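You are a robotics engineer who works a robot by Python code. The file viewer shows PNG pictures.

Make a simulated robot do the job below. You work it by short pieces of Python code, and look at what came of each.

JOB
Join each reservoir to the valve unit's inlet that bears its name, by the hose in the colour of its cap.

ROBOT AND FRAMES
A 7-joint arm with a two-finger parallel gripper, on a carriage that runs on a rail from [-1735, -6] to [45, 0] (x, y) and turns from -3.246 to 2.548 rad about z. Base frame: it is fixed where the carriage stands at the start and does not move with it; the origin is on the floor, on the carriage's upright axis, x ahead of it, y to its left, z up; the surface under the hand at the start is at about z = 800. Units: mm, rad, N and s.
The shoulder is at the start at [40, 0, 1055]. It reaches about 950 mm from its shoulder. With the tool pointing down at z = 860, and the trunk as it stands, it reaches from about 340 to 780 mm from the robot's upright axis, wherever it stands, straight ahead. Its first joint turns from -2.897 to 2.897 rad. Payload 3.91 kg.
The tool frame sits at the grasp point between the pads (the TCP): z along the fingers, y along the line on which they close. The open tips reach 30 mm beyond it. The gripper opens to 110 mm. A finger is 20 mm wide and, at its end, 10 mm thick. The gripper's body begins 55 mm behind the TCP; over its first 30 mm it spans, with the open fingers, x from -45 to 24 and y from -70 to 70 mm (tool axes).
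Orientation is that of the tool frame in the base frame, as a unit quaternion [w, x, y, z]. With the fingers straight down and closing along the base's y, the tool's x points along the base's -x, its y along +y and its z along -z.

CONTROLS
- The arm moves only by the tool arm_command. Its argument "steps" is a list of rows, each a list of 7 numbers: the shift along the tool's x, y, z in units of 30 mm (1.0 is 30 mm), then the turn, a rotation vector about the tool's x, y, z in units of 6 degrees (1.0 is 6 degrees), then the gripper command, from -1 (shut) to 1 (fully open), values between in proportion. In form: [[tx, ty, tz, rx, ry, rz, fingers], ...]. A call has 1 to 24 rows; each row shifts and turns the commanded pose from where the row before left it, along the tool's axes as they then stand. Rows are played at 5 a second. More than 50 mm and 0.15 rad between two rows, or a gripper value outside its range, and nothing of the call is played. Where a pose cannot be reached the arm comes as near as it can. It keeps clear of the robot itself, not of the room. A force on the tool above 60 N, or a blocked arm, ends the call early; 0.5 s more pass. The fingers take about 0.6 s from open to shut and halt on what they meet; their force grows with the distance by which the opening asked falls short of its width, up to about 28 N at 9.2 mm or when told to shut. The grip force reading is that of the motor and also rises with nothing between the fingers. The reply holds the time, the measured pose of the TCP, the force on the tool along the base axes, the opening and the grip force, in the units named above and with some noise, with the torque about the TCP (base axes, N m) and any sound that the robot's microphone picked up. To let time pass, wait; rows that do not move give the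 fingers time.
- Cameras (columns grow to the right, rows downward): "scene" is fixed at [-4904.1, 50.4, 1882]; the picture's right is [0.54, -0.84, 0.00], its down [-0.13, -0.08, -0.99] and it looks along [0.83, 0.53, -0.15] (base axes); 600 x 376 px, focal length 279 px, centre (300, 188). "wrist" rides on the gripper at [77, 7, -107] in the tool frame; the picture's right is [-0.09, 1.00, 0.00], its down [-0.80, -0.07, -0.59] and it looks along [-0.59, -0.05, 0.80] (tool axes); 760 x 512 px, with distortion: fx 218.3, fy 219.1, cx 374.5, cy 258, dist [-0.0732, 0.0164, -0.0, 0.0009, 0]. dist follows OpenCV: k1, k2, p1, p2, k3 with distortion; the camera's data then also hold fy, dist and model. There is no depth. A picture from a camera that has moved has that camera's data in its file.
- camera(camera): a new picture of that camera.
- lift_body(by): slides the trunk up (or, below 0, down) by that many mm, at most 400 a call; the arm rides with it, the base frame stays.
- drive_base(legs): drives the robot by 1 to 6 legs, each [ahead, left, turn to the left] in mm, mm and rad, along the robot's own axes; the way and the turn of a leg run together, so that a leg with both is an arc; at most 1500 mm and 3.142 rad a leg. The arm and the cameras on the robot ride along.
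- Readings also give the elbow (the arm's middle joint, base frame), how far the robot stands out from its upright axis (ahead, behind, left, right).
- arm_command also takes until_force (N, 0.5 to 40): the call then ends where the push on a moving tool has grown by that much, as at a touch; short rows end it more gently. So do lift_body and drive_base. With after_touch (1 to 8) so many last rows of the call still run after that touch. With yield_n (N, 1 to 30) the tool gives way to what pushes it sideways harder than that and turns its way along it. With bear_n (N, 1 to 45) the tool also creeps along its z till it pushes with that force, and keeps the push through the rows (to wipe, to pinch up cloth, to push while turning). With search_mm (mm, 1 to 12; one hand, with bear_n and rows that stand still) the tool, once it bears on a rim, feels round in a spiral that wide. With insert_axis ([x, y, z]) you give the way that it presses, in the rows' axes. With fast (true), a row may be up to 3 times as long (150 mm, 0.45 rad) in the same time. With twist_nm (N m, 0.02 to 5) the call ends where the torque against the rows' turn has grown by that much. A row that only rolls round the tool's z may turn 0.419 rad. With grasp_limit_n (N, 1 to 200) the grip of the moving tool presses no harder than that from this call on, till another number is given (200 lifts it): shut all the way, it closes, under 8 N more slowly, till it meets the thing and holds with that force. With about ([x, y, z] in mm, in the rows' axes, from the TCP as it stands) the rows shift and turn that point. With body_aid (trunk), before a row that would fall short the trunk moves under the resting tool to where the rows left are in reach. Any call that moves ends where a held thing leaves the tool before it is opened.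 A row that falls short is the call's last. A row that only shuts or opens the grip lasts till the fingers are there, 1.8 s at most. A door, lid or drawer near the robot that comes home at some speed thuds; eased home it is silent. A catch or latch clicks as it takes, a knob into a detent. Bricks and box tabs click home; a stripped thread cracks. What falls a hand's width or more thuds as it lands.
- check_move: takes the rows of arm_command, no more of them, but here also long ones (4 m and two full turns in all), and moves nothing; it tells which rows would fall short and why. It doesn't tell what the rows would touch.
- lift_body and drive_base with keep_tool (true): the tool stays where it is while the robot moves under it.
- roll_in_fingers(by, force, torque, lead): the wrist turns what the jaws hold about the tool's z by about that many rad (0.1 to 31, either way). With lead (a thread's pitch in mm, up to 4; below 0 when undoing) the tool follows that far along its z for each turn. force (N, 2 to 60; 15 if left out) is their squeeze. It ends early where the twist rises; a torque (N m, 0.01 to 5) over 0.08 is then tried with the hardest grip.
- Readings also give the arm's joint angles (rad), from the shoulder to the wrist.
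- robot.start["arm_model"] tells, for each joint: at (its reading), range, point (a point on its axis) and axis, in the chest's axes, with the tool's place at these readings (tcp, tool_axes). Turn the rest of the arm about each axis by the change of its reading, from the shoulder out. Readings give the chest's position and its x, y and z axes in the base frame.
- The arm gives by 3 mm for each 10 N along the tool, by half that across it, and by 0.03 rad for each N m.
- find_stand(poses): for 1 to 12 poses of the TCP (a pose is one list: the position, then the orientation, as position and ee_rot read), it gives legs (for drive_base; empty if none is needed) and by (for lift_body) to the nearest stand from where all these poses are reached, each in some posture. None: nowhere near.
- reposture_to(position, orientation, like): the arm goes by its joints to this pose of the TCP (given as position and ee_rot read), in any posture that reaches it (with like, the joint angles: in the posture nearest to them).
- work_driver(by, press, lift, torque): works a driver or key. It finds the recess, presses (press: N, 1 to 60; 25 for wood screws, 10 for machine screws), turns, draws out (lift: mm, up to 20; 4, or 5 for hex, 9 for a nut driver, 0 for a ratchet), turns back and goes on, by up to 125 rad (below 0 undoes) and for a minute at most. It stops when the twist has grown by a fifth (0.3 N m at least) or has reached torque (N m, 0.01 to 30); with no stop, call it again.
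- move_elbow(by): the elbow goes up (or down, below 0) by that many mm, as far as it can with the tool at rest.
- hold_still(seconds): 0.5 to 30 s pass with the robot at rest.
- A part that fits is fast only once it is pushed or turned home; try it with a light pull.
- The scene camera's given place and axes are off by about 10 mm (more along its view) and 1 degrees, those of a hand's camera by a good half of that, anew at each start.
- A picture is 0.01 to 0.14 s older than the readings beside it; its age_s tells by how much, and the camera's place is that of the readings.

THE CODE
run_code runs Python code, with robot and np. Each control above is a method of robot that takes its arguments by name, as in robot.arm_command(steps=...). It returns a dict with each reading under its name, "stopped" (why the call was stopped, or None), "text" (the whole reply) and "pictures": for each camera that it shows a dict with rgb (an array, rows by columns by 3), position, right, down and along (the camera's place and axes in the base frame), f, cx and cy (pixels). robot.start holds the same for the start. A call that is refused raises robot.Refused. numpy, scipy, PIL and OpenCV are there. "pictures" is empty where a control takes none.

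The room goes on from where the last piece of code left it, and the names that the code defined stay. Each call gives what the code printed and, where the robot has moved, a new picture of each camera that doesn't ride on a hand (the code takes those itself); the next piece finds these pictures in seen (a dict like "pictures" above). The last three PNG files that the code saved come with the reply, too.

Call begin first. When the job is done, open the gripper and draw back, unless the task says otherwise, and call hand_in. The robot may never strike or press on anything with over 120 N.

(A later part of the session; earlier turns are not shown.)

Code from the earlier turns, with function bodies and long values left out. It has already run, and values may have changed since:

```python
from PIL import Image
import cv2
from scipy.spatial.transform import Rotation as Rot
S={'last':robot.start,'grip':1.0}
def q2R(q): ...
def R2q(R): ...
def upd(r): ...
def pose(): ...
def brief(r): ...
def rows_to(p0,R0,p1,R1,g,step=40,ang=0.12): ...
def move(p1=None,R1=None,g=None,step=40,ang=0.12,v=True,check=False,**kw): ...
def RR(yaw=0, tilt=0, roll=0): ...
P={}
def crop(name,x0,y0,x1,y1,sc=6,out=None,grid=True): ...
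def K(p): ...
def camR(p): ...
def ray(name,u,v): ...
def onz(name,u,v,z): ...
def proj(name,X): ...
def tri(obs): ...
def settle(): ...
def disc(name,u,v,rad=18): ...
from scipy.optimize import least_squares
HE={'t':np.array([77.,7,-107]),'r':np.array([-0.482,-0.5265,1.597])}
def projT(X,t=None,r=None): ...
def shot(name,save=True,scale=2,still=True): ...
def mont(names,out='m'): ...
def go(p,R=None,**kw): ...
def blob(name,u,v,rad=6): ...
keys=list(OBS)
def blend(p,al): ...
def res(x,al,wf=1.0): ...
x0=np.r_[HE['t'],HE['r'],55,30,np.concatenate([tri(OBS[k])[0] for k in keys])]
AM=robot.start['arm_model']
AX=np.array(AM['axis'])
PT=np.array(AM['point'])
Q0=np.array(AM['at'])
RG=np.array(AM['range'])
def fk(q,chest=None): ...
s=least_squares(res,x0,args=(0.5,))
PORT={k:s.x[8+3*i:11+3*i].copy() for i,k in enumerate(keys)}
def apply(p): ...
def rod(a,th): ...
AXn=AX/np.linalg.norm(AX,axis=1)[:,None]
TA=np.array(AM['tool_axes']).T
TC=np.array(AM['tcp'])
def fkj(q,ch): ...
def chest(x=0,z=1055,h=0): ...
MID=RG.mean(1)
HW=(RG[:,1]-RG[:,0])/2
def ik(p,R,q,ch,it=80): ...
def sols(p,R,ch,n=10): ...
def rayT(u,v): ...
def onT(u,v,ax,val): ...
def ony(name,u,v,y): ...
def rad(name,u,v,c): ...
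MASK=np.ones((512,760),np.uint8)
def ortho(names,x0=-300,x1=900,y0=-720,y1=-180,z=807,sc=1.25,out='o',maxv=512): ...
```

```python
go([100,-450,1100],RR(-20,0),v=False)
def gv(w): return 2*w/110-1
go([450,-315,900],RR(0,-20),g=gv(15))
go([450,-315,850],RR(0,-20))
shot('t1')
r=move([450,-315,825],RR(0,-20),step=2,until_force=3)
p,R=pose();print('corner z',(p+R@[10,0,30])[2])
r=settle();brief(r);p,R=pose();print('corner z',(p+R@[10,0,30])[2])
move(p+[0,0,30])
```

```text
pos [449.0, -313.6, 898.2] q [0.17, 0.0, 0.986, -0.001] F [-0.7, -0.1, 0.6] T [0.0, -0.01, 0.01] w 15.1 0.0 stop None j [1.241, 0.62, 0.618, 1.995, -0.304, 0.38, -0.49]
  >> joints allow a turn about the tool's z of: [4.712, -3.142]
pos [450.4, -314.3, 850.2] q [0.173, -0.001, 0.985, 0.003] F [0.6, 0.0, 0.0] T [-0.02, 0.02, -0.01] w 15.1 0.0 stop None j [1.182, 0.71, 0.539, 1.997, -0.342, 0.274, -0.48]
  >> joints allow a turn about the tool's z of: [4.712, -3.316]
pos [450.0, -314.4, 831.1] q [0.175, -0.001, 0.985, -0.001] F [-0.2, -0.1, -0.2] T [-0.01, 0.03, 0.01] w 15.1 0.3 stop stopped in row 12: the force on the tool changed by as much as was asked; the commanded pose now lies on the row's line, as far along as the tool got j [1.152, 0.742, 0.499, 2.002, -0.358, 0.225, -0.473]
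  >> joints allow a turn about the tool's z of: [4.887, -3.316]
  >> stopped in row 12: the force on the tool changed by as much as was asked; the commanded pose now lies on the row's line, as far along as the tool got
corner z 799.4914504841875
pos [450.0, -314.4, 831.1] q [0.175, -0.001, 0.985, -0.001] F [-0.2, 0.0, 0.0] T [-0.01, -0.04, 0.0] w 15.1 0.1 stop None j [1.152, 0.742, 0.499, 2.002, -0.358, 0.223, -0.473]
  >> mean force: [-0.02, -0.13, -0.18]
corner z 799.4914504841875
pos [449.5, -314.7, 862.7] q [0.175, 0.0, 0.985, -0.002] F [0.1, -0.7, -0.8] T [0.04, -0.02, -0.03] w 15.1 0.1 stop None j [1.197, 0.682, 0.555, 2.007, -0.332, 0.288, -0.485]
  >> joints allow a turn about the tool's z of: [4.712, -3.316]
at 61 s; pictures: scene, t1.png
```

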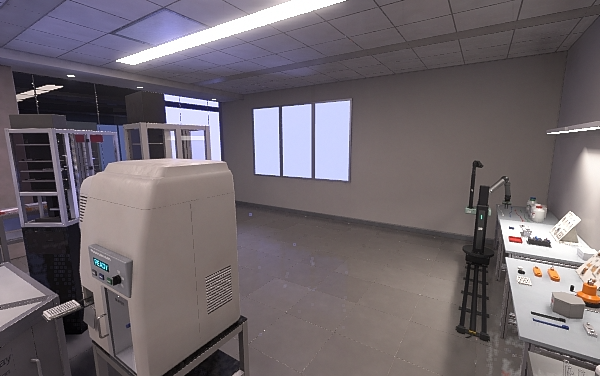

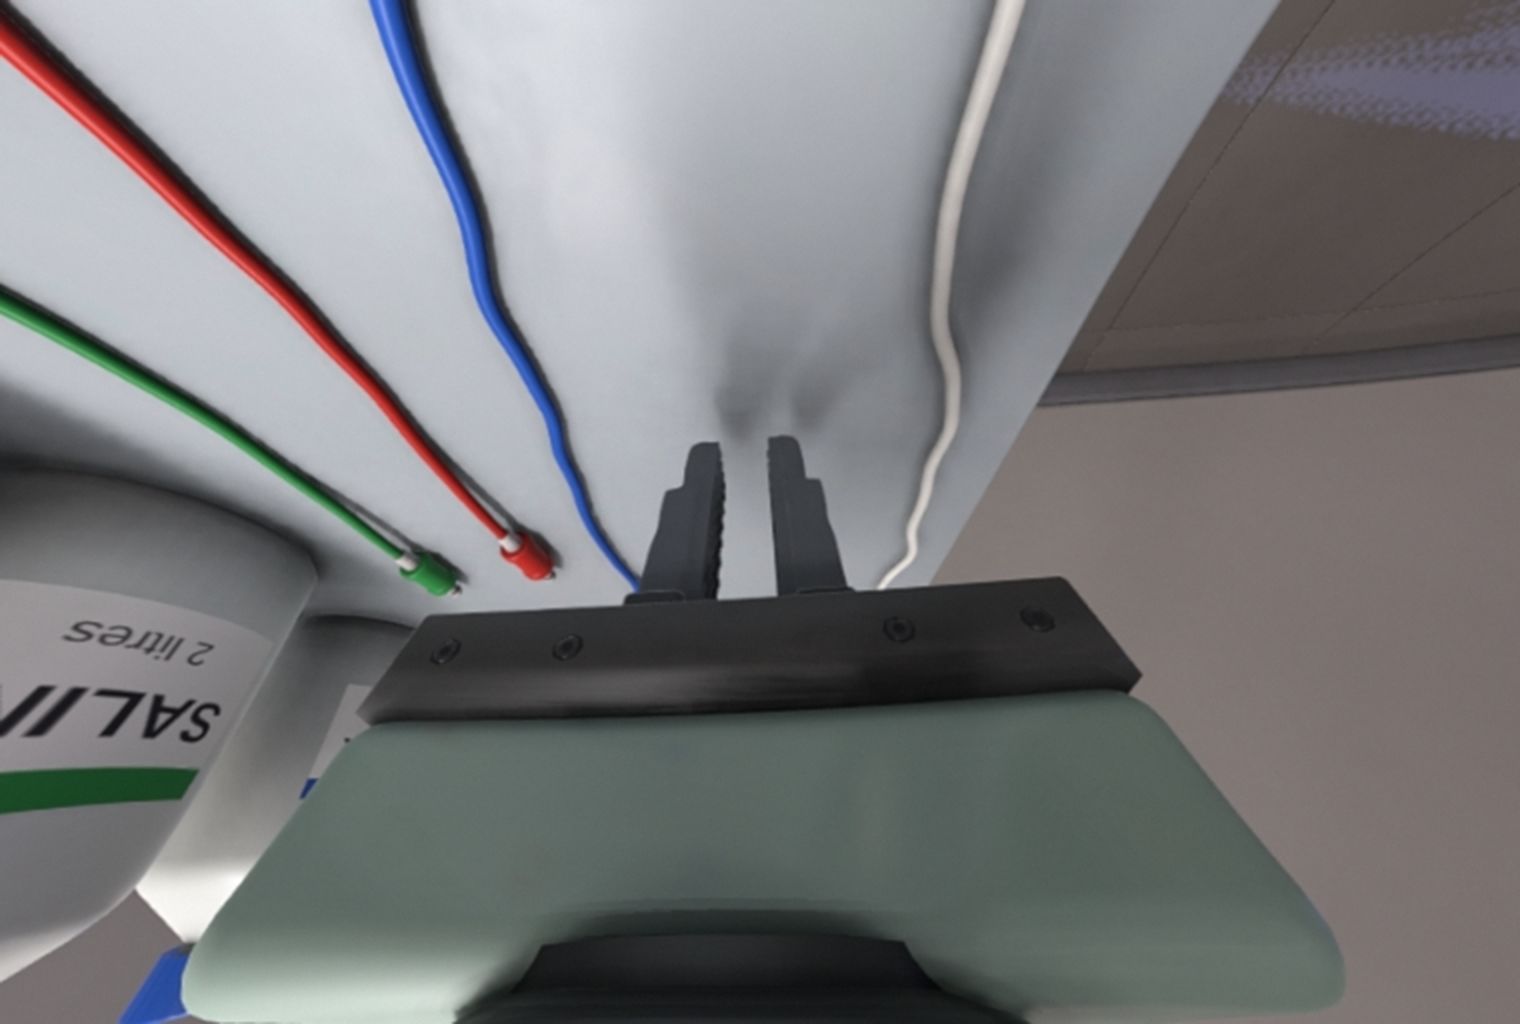

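```python
def fine(p,R,n=3,tol=0.5):
    for i in range(n):
        p0,Rn_=pose()
        if np.linalg.norm(p0-p)<tol and np.linalg.norm(Rot.from_matrix(Rn_.T@R).as_rotvec())<0.005: break
        move(p,R,v=False); settle()
    return (pose()[0]-p).round(1)
SECT=[(27.5,1.0),(26.5,3),(24.5,4),(13.25,4),(13.25,8),(9.5,8),(9.5,7.3),(-9.5,7.3),(-9.5,8),(-13.25,8),(-13.25,4.3),(-23.5,3.5)]
def circ(c,a,s,r,n=24):
    a=a/np.linalg.norm(a);e1=np.cross(a,[0.3,0.2,1]);e1/=np.linalg.norm(e1);e2=np.cross(a,e1)
    th=np.linspace(0,2*np.pi,n,endpoint=False)[:,None]
    return c+a*s+r*(np.cos(th)*e1+np.sin(th)*e2)
def overlay(name,c,a,half=40,sc=12,out='ov',marks=(),ctr=None):
    c=np.array(c,float);a=np.array(a,float)
    uv=proj(name,c if ctr is None else ctr)[0];x0=int(np.clip(uv[0]-half,0,760-2*half));y0=int(np.clip(uv[1]-half,0,512-2*half))
    crop(name,x0,y0,x0+2*half,y0+2*half,sc,out)
    im=np.array(Image.open(out+'.png'));raw=im.copy()
    T=lambda X:((proj(name,X)-[x0,y0]+.5)*sc-.5)
    for secs in (SECT[:4],[SECT[4],SECT[9]],SECT[10:]):
        h=cv2.convexHull(T(np.vstack([circ(c,a,s,r) for s,r in secs])).astype(np.int32));cv2.polylines(im,[h],True,(255,0,255),1)
    for m in marks: cv2.drawMarker(im,tuple(int(x) for x in T(m)[0]),(0,255,255),0,14)
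    Image.fromarray(np.hstack([raw,im])).save(out+'.png')
def cmask(rgb,col):
    r,g,b=[rgb[...,i].astype(float) for i in range(3)];s=r+g+b+30
    return {'g':(g-np.maximum(r,b))/s,'r':(r-np.maximum(g,b))/s,'b':(b-np.maximum(r,g))/s}[col]
def findplug(name,c,col,z=808):
    sc=4;xs=np.arange(-40,40,1/sc);X,Y=np.meshgrid(xs+c[0],xs+c[1]);W=np.stack([X,Y,X*0+z],-1).reshape(-1,3)
    uv=proj(name,W).astype(np.float32);im=cv2.remap(P[name]['rgb'],uv[:,0].reshape(X.shape),uv[:,1].reshape(X.shape),cv2.INTER_CUBIC)
    m=cmask(im,col);m=(m>0.45*np.percentile(m,98)).astype(np.uint8)
    m=cv2.morphologyEx(m,cv2.MORPH_OPEN,cv2.getStructuringElement(cv2.MORPH_ELLIPSE,(41,41)))
    n,lab,st,ce=cv2.connectedComponentsWithStats(m);i=1+np.argmax(st[1:,4]);k=lab==i
    pts=np.stack([X[k],Y[k]],1);w,v=np.linalg.eigh(np.cov(pts.T))
    return np.r_[pts.mean(0),z],np.degrees(np.arctan(v[1,1]/v[0,1])),np.sqrt(12*w)
def graspP(c,R,t,back=1.5,lift=0):
    # TCP that puts the plug centre c between the finger tips
    tt=np.radians(t);zc=30-7.5/np.cos(tt)+10*np.tan(abs(tt))
    a=R@np.array([-np.cos(tt),0,np.sin(tt)])
    return np.array(c)-a*back-R[:,2]*zc+[0,0,lift]
R=RR(0,-20)
go([500,-440,900],R,g=gv(36),v=False)
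go(graspP([550.5,-495,808],R,20,lift=45),R,until_force=6)
shot('p1')
c,an,sz=findplug('p1',[550,-506],'g');print(c,an,sz)
overlay('p1',c,[1,0,0],half=32,sc=11)
```

```text
pos [541.7, -496.3, 878.0] q [0.173, 0.0, 0.985, 0.003] F [-0.6, -0.2, -0.3] T [0.0, -0.01, -0.01] w 36.0 0.0 stop None j [1.157, 1.056, 0.581, 1.173, -0.319, 0.791, -0.696]
  >> joints allow a turn about the tool's z of: [4.363, -2.618]
[ 556.301 -508.393  808.   ] -0.08445273924589777 [13.952 28.28 ]
at 66 s; pictures: scene, p1.png, ov.png
```

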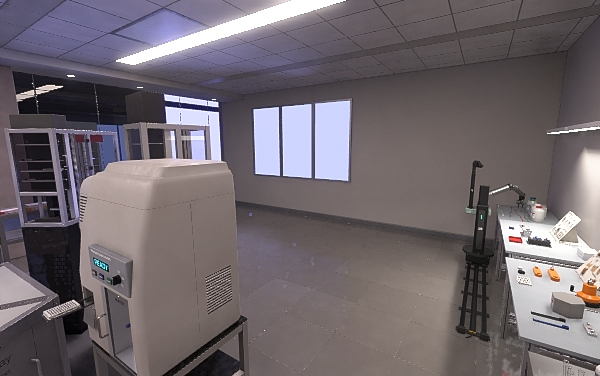

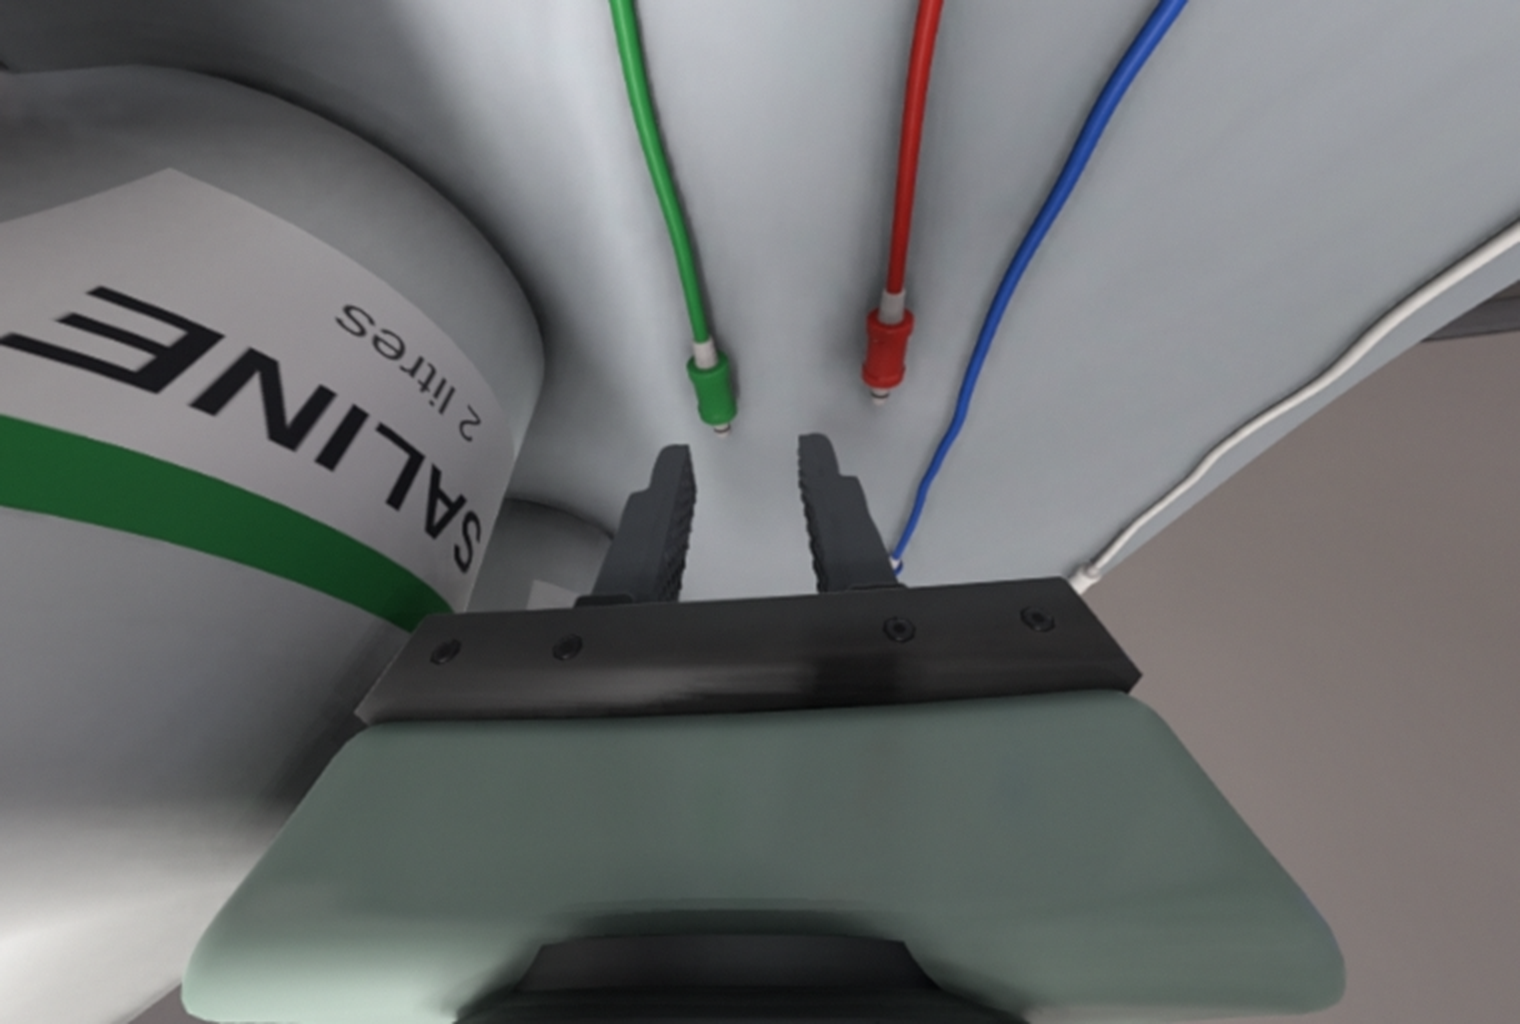

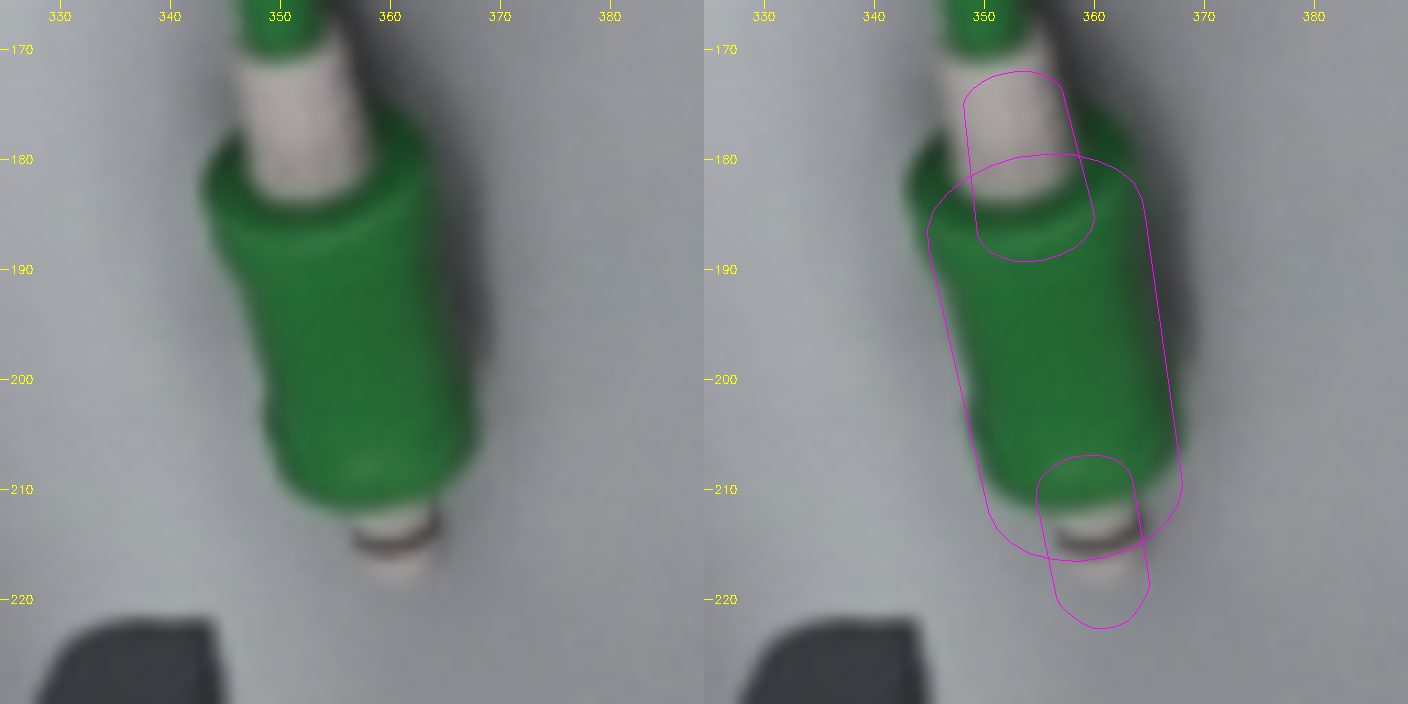

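```python
from scipy.optimize import minimize
def render(name,c,a,box,ss=6,sect=None):
    x0,y0,x1,y1=box;sect=sect or SECT
    T=lambda X:(((proj(name,X)-[x0,y0]+.5)*ss-.5)*16).astype(np.int32)
    m=np.zeros(((y1-y0)*ss,(x1-x0)*ss),np.uint8)
    def fill(secs,val): cv2.fillConvexPoly(m,cv2.convexHull(T(np.vstack([circ(c,a,s,r) for s,r in secs]))),val,8,4)
    for i in (4,6,8): fill(sect[i:i+2],255)
    back=(P[name]['position']-c)@a
    if back<-13: fill(sect[10:],0)
    if back>13: fill(sect[:4],0)
    fill([(-23,2.8),(-40,2.8)],255) if back>-13 else None
    return cv2.GaussianBlur(cv2.resize(m.astype(np.float32)/255,(x1-x0,y1-y0),interpolation=cv2.INTER_AREA),(0,0),0.7)
def fitplug(name,f,x0,col,steps):
    c,a=f(x0);uv=proj(name,np.vstack([circ(c,a,s,13) for s in (-19,19)]))
    box=[max(0,int(uv[:,0].min())),max(0,int(uv[:,1].min())),min(760,int(uv[:,0].max())+1),min(512,int(uv[:,1].max())+1)]
    im=P[name]['rgb'][box[1]:box[3],box[0]:box[2]]
    m=cmask(im,col);hi=np.percentile(m,90);m=np.clip((m-0.1*hi)/(0.7*hi),0,1)
    cost=lambda x:((render(name,*f(x),box)-m)**2).sum()
    x=np.array(x0,float)
    for k in range(2):
        s=minimize(cost,x,method='Nelder-Mead',options=dict(initial_simplex=np.vstack([x,x+np.diag(steps)]),xatol=.02,fatol=.01));x=s.x
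    return x,s.fun/m.sum()
def ontable(x,z=808): return np.array([x[0],x[1],z]),np.array([np.cos(np.radians(x[2])),np.sin(np.radians(x[2])),0])
for n in ('p1','g1','t1'):
    print(n,fitplug(n,ontable,[551,-508,0],'g',[2,2,4]),fitplug(n,ontable,[536,-437,0],'r',[2,2,4]))
x,_=fitplug('p1',ontable,[551,-508,0],'g',[2,2,4])
overlay('p1',*ontable(x),half=32,sc=11)
```

```text
p1 (array([ 551.231, -508.424,    1.622]), np.float64(0.1024734136316371)) (array([ 538.855, -439.194,    2.873]), np.float64(0.09460414857037037))
g1 (array([ 549.958, -507.726,    2.193]), np.float64(0.025682057790120987)) (array([ 537.774, -438.995,    2.359]), np.float64(0.021810441021356212))
t1 (array([ 552.627, -511.752,    0.79 ]), np.float64(0.1175967159084094)) (array([ 540.282, -442.213,    2.269]), np.float64(0.14796485220118835))
at 66 s; pictures: ov.png
```

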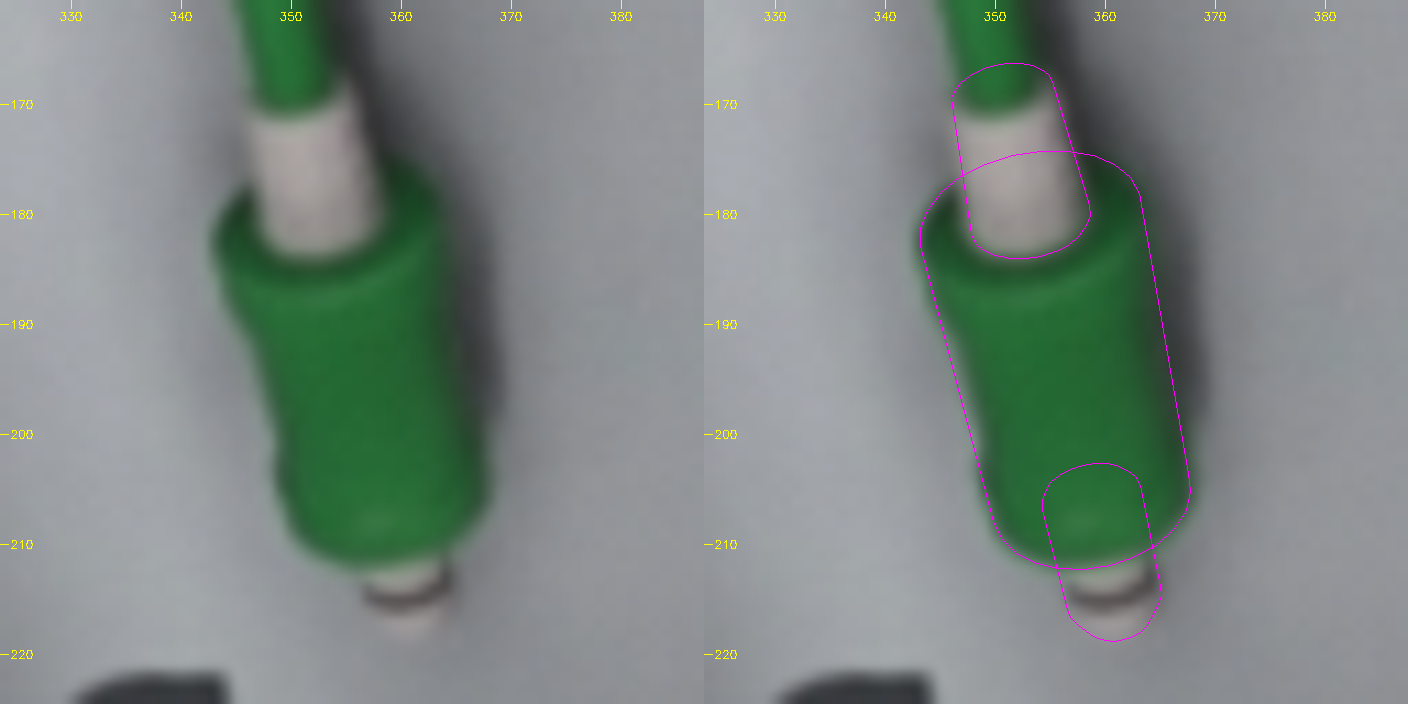

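```python
def grip(g,n=2,**kw):
    S['grip']=g; return upd(robot.arm_command(steps=[[0,0,0,0,0,0,g]]*n,**kw))
def pick(c,R,t=20,back=1.5):
    g=graspP(c,R,t,back)
    r=move(g+[0,0,10],R,step=10,until_force=5,v=False)
    if r['stopped']: brief(r); return False
    print('err',fine(g+[0,0,8],R,n=2))
    r=move(pose()[0]+[0,0,-13],step=1.5,until_force=2.5,v=False);brief(r)
    print('vs planned',(pose()[0]-g).round(1))
    return True
R=RR(2,-20)
pick([550,-504,808],R)
shot('p2')
```

```text
err [ 0.5  0.2 -1.2]
pos [540.4, -504.3, 832.2] q [0.171, -0.018, 0.985, 0.0] F [-0.1, -0.2, 0.1] T [-0.01, 0.02, -0.01] w 36.0 0.1 stop stopped in row 7: the force on the tool changed by as much as was asked; the commanded pose now lies on the row's line, as far along as the tool got j [1.148, 1.141, 0.567, 1.133, -0.339, 0.75, -0.752]
  >> joints allow a turn about the tool's z of: [4.363, -2.618]
  >> stopped in row 7: the force on the tool changed by as much as was asked; the commanded pose now lies on the row's line, as far along as the tool got
vs planned [0.7 0.1 0.1]
at 73 s; pictures: scene, p2.png
```

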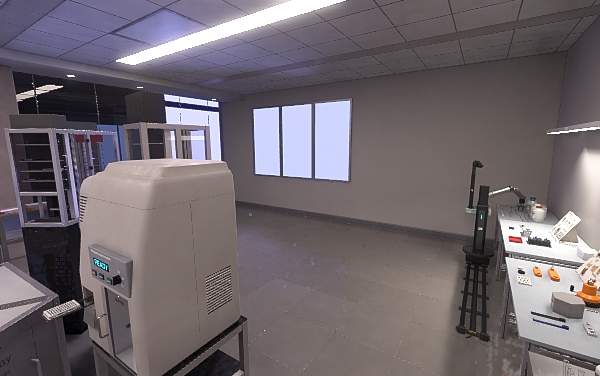

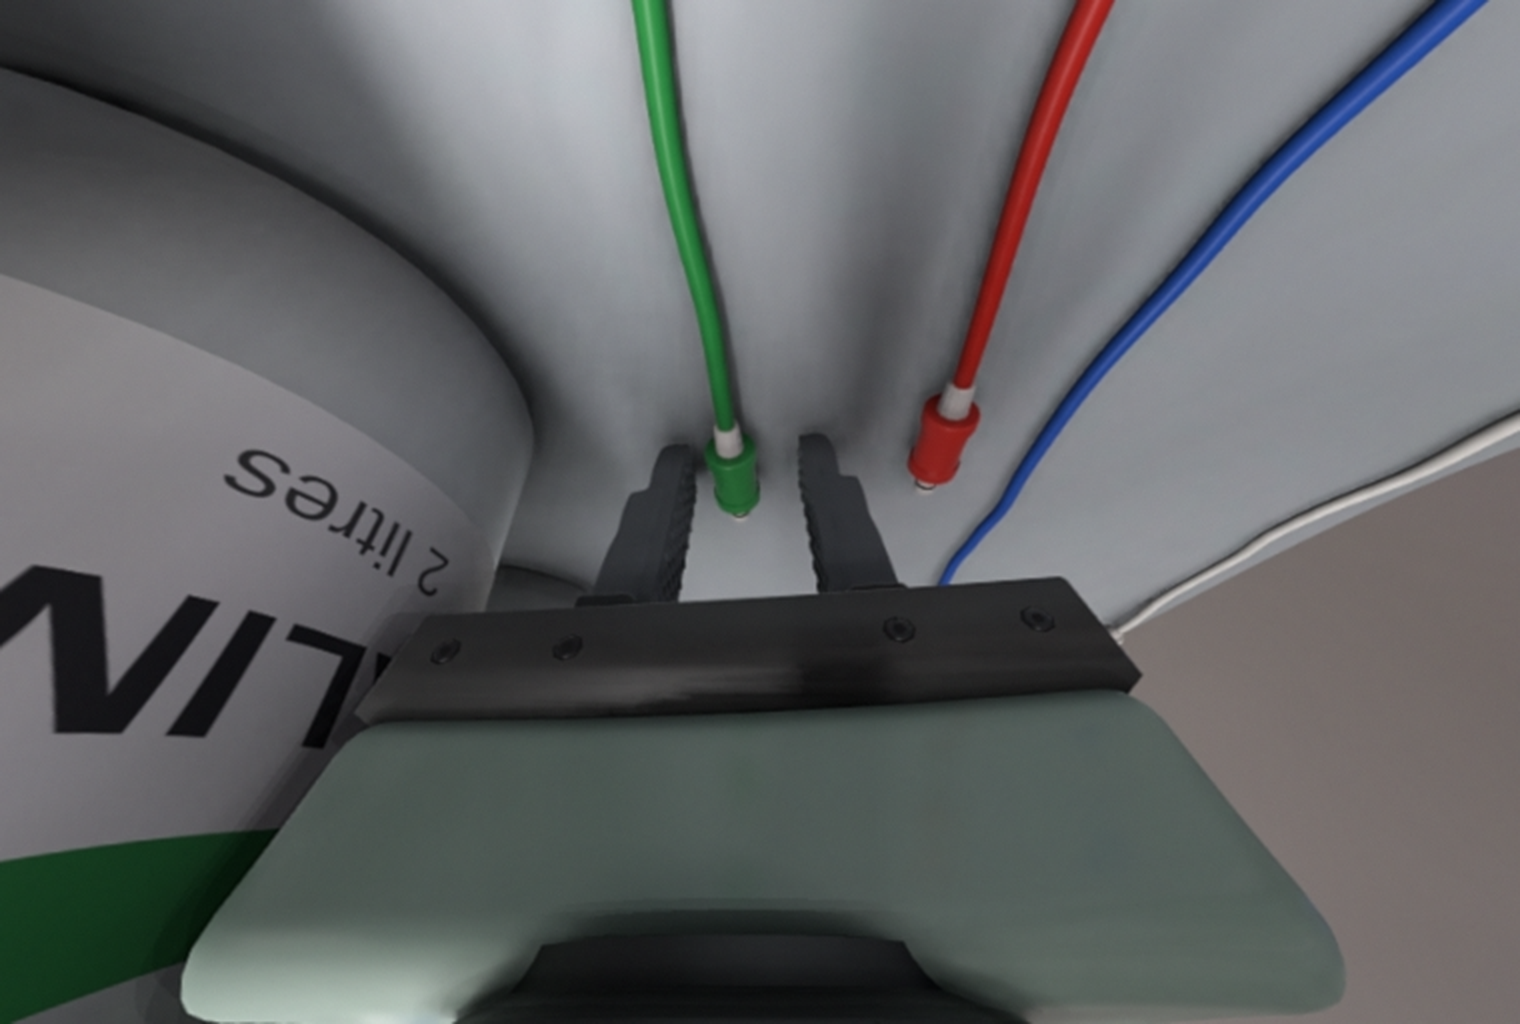

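```python
grip(gv(22),1);r=grip(-1,3);brief(r)
shot('p3',False)
p,R=pose()
move(p+[0,8,30],step=10)
shot('p4')
def inhand(name):
    p=P[name]
    def f(x):
        tt=np.radians(x[2]);return p['bp']+p['bR']@np.array([x[0],x[3] if len(x)>3 else 0,x[1]]),p['bR']@np.array([-np.cos(tt),0,np.sin(tt)])
    return f
for n in ('p3','p4'):
    print(fitplug(n,inhand(n),[-1,26,20,0],'g',[1,1,3,.5]))
overlay('p4',*inhand('p4')([-1.4,26,20,0]),half=28,sc=13)
```

```text
pos [540.4, -504.3, 832.2] q [0.171, -0.018, 0.985, 0.0] F [-0.1, 1.2, 0.4] T [0.04, 0.0, 0.01] w 14.9 27.7 stop None j [1.148, 1.141, 0.565, 1.133, -0.339, 0.75, -0.752]
  >> mean force: [0.31, 0.09, 0.04]
  >> joints allow a turn about the tool's z of: [4.363, -2.618]
pos [541.0, -496.6, 861.4] q [0.171, -0.018, 0.985, 0.0] F [0.1, 0.9, 0.1] T [0.0, -0.03, -0.02] w 14.9 27.9 stop None j [1.154, 1.079, 0.572, 1.171, -0.325, 0.77, -0.737]
  >> joints allow a turn about the tool's z of: [4.363, -2.618]
(array([-2.417, 25.768, 20.614, -0.509]), np.float64(0.15537314739431432))
(array([-2.549, 25.921, 20.539, -0.5  ]), np.float64(0.14556576031627286))
at 76 s; pictures: scene, p4.png, ov.png
```

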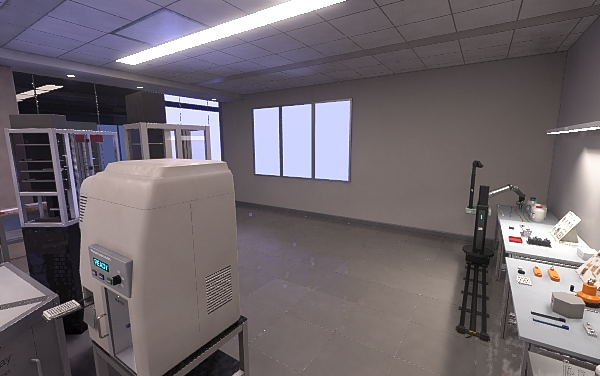

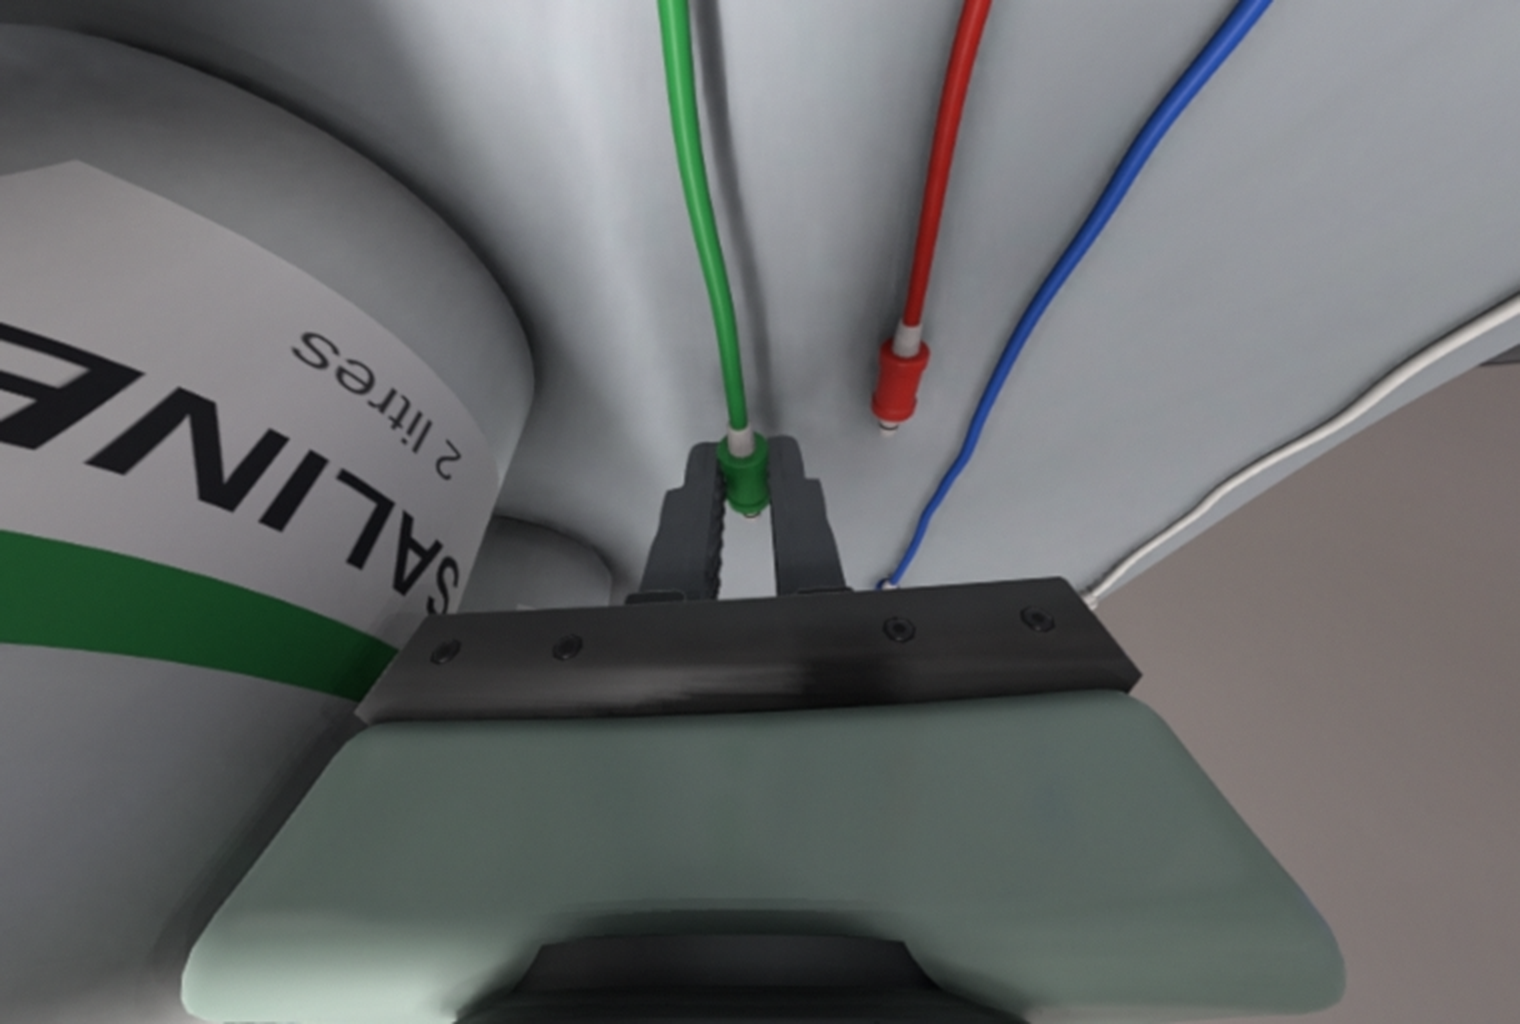

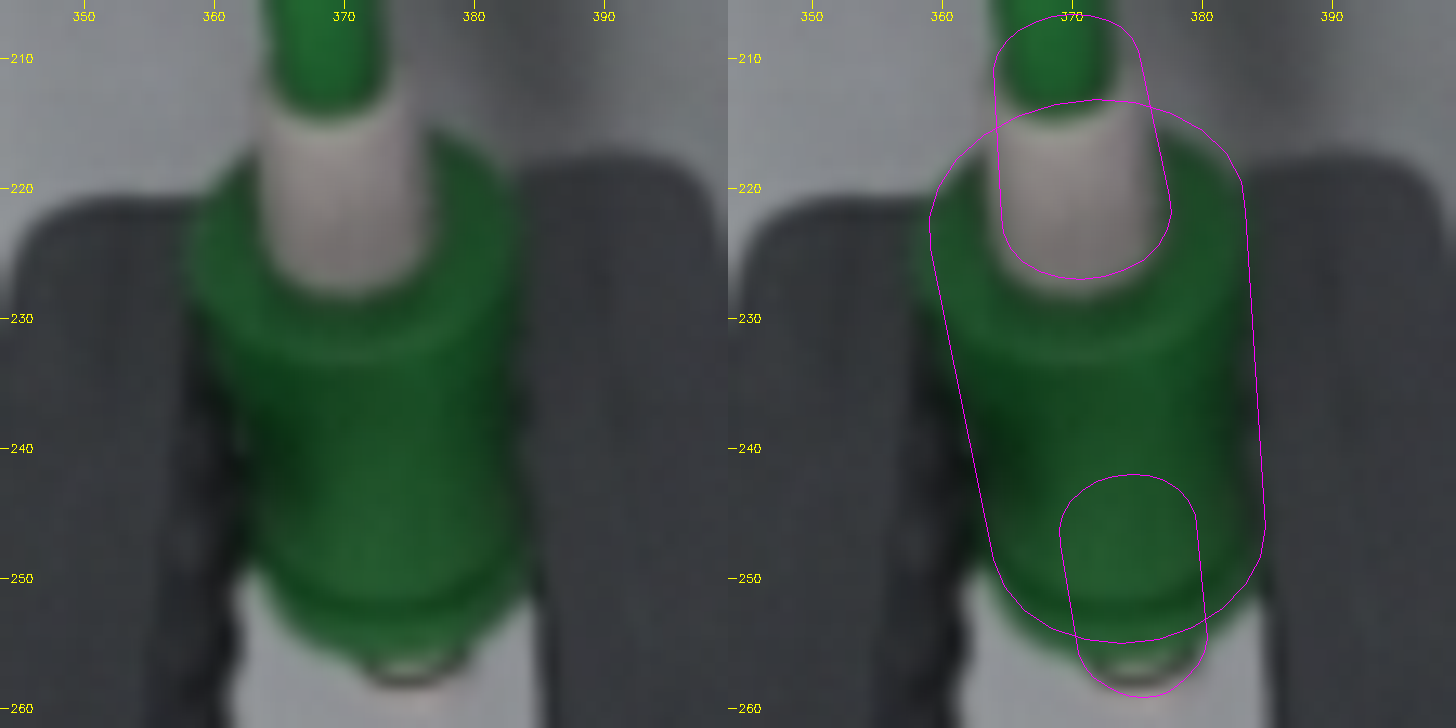

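```python
H={'c':np.array([-2.0,-0.5,25.1]),'t':20.3}
def aT(): tt=np.radians(H['t']);return np.array([-np.cos(tt),0,np.sin(tt)])
def tcpFor(tip,R): return np.array(tip)-R@(H['c']+27.5*aT())
def tipNow():
    p,R=pose();return p+R@(H['c']+27.5*aT())
for k,x in zip('WBES',(228.4,280.7,333,385.2)): PORT[k]=np.array([x,-589.6,870.4])
go([500,-470,895],RR(-30,-20),step=20,v=False)
go([410,-480,895],RR(-90,-20),step=20,ang=0.1,v=False)
R=RR(-90,-H['t'])
go(tcpFor(PORT['S']+[0,25,0],R),R,step=15,until_force=5)
print(fine(tcpFor(PORT['S']+[0,25,0],R),R))
shot('i1')
x,e=fitplug('i1',inhand('i1'),[-2,26,20,0],'g',[1,1,3,.5]);print(x,e)
overlay('i1',*inhand('i1')(x),half=35,sc=10,marks=[PORT['S']],ctr=tipNow())
```

```text
pos [387.3, -527.5, 893.1] q [0.124, 0.697, 0.696, -0.121] F [0.7, 0.5, -0.9] T [0.02, 0.02, -0.01] w 14.9 28.0 stop None j [0.768, 0.761, -0.223, 1.583, -0.11, 0.531, 0.75]
  >> joints allow a turn about the tool's z of: [3.142, -4.363]
[-0.9 -0.2  0.8]
[-2.632 25.372 19.813 -0.577] 0.1314422217498746
at 86 s; pictures: scene, i1.png, ov.png
```

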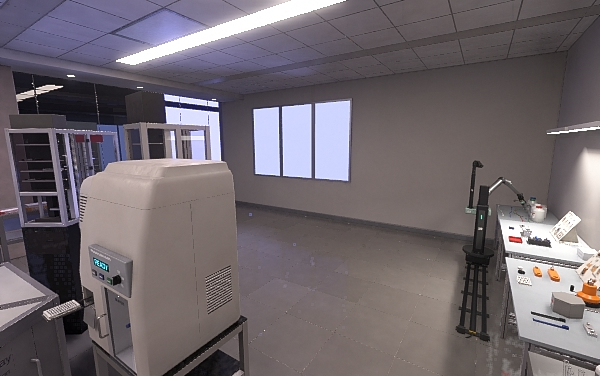

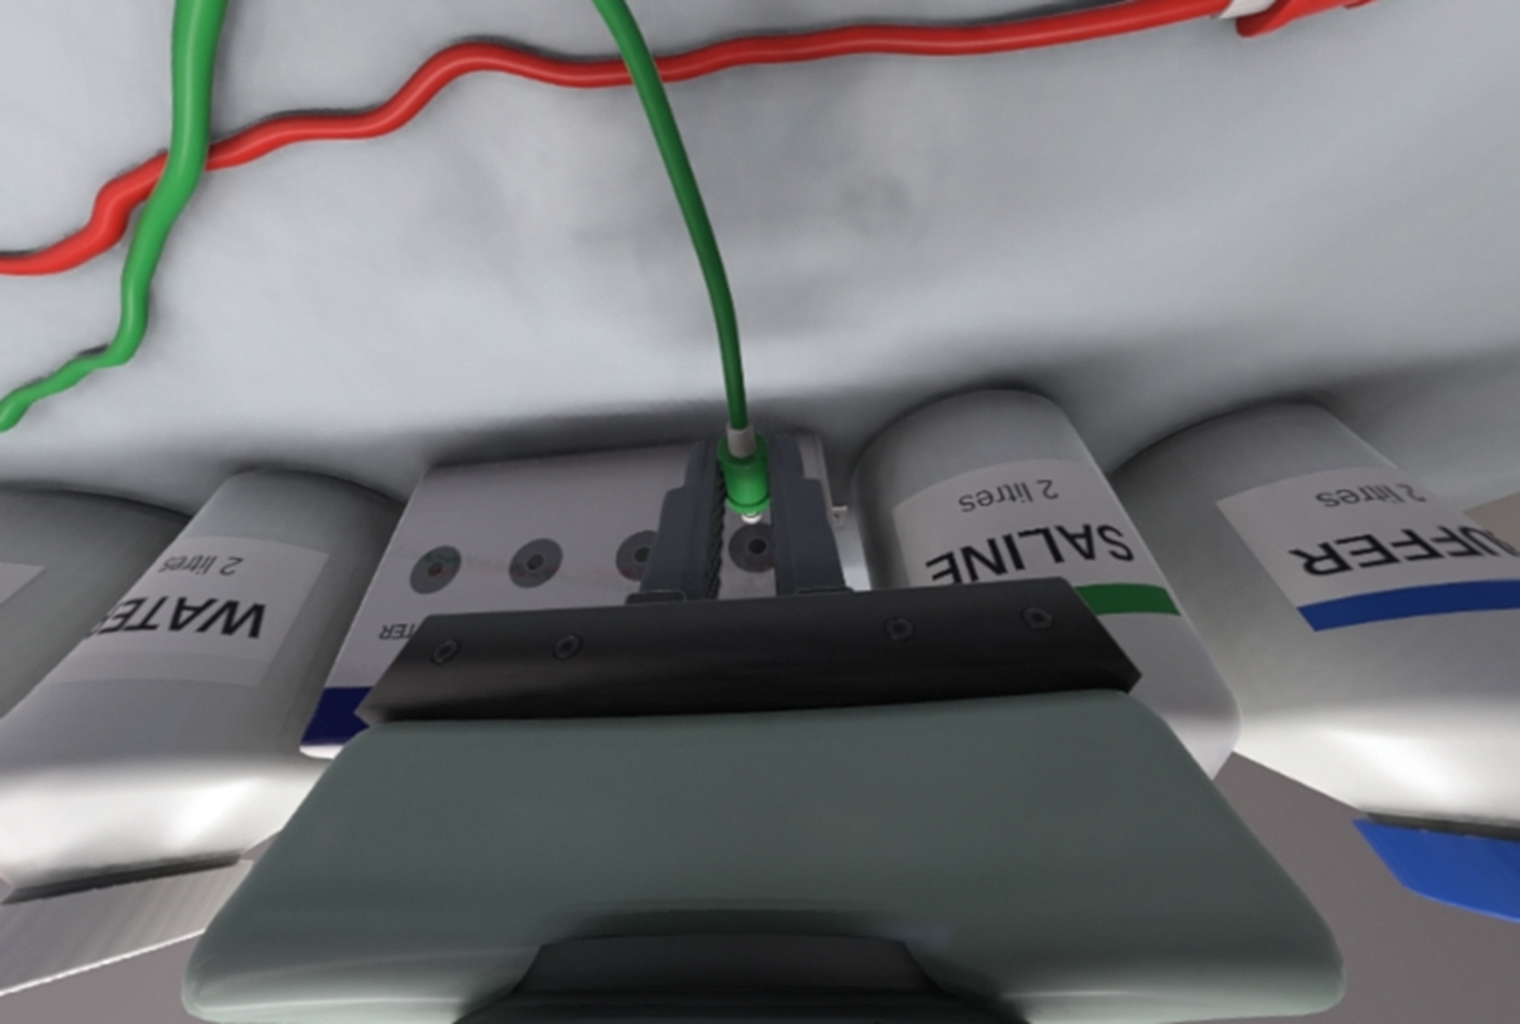

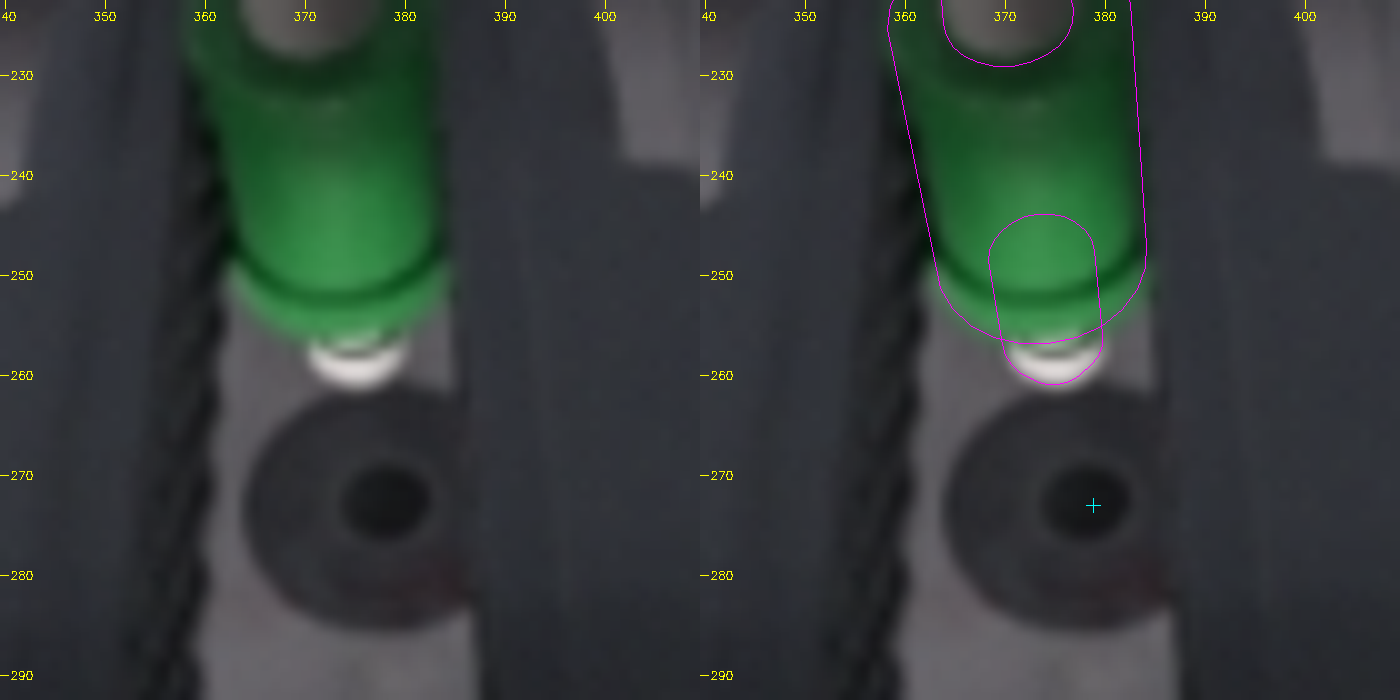

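```python
H={'c':np.array([-2.4,-0.5,25.3]),'t':20.0}
def lat(name,uv,port,n):
    # hole seen in picture -> offset of the hole from the plug's tip, base axes
    o,d=ray(name,*uv);X=o+d*((port-o)@n)/(d@n)
    p=P[name];tip=p['bp']+p['bR']@(H['c']+27.5*aT())
    return X,X-tip
NY=np.array([0,1.,0]);NZ=np.array([0,0,1.])
X,d=lat('i1',(378,272.8),PORT['S'],NY);print(X,d)
p,Rm=pose();R=RR(-90,-20)
tgt=p+d+[0,14,0]
move(tgt,R,step=4,until_force=4);print(fine(tgt,R,n=2))
shot('i2',False)
uv=blob('i2',*proj('i2',X)[0],6);print(uv,lat('i2',uv,PORT['S'],NY))
overlay('i2',*inhand('i2')([-2.4,25.3,20,-.5]),half=30,sc=12,marks=[X],ctr=tipNow())
```

```text
[ 384.43  -589.6    870.021] [  0.593 -25.127  -0.763]
pos [385.6, -537.7, 892.2] q [0.124, 0.697, 0.695, -0.126] F [-0.4, 0.4, -0.5] T [-0.02, -0.02, 0.02] w 14.9 27.9 stop None j [0.778, 0.782, -0.225, 1.548, -0.11, 0.543, 0.74]
  >> joints allow a turn about the tool's z of: [2.967, -4.363]
[ 0.4  1.5 -0.1]
(377.58022922636104, 267.81566380133717) (array([ 385.331, -589.6  ,  869.613]), array([  0.9  , -15.563,  -0.202]))
at 90 s; pictures: scene, ov.png
```

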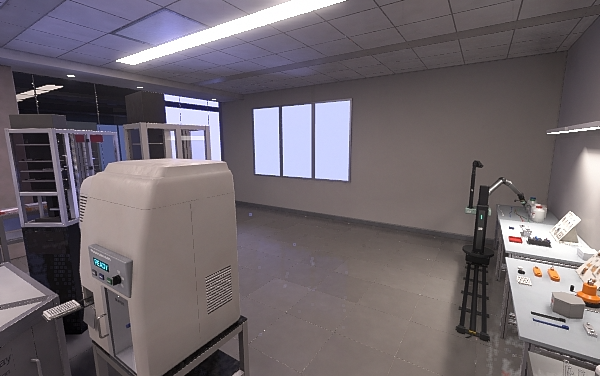

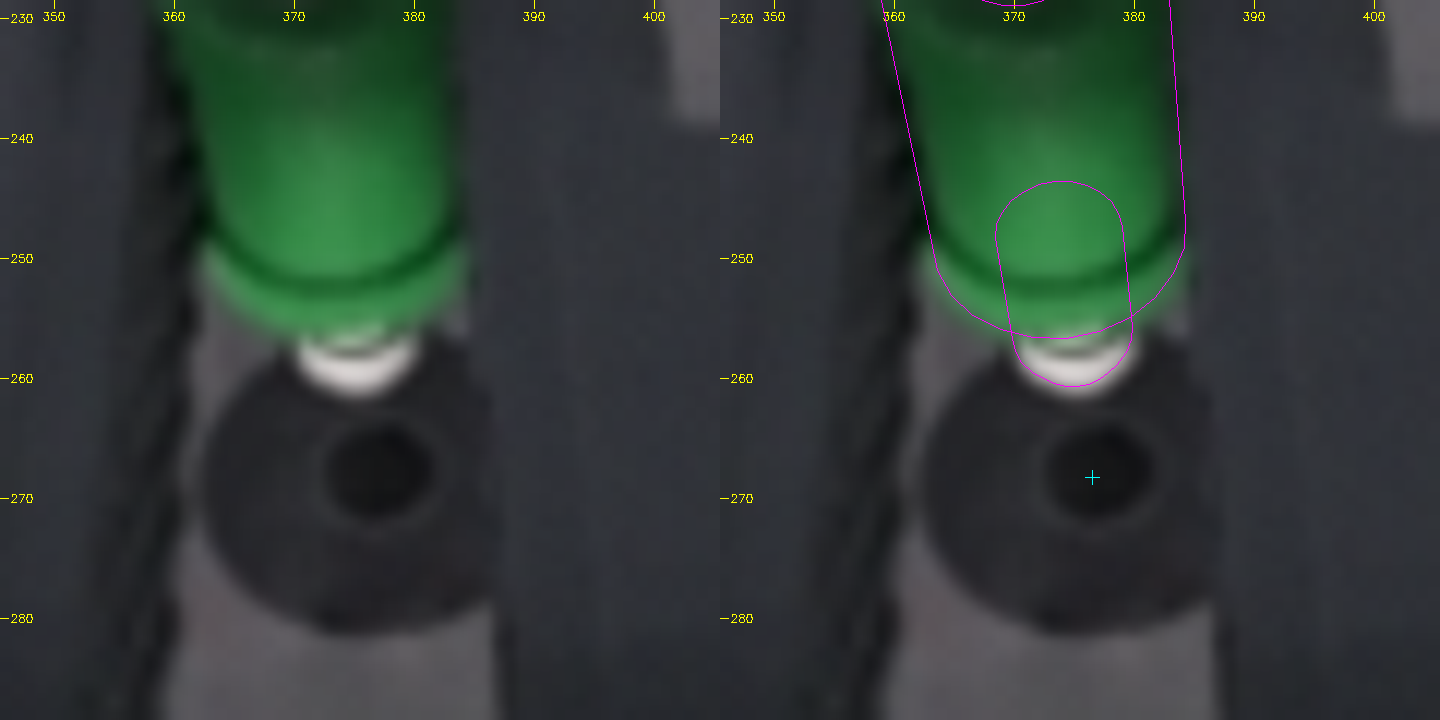

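```python
def rel(d,step=1.5,v=True,**kw):
    p,R=pose();return move(p+np.array(d,float),R,step=step,v=v,**kw)
r=rel([0.3,-30,0],until_force=4)
print('tip',tipNow()-PORT['S'])
shot('i3',False);print('tip',tipNow()-PORT['S'],S['last']['wrist_force'])
overlay('i3',*inhand('i3')([-2.4,25.3,20,-.5]),half=30,sc=12,marks=[X],ctr=tipNow())
```

```text
pos [385.3, -557.2, 892.7] q [0.124, 0.697, 0.695, -0.125] F [-0.7, 1.5, -1.1] T [-0.01, 0.01, 0.01] w 14.9 27.9 stop stopped in row 18: the force on the tool changed by as much as was asked; the commanded pose now lies on the row's line, as far along as the tool got j [0.812, 0.815, -0.213, 1.478, -0.099, 0.576, 0.712]
  >> joints allow a turn about the tool's z of: [2.967, -4.363]
  >> stopped in row 18: the force on the tool changed by as much as was asked; the commanded pose now lies on the row's line, as far along as the tool got
tip [-0.537 -6.12  -0.463]
tip [-0.537 -6.12  -0.463] [-0.2, -0.9, 0.1]
at 95 s; pictures: scene, ov.png
```

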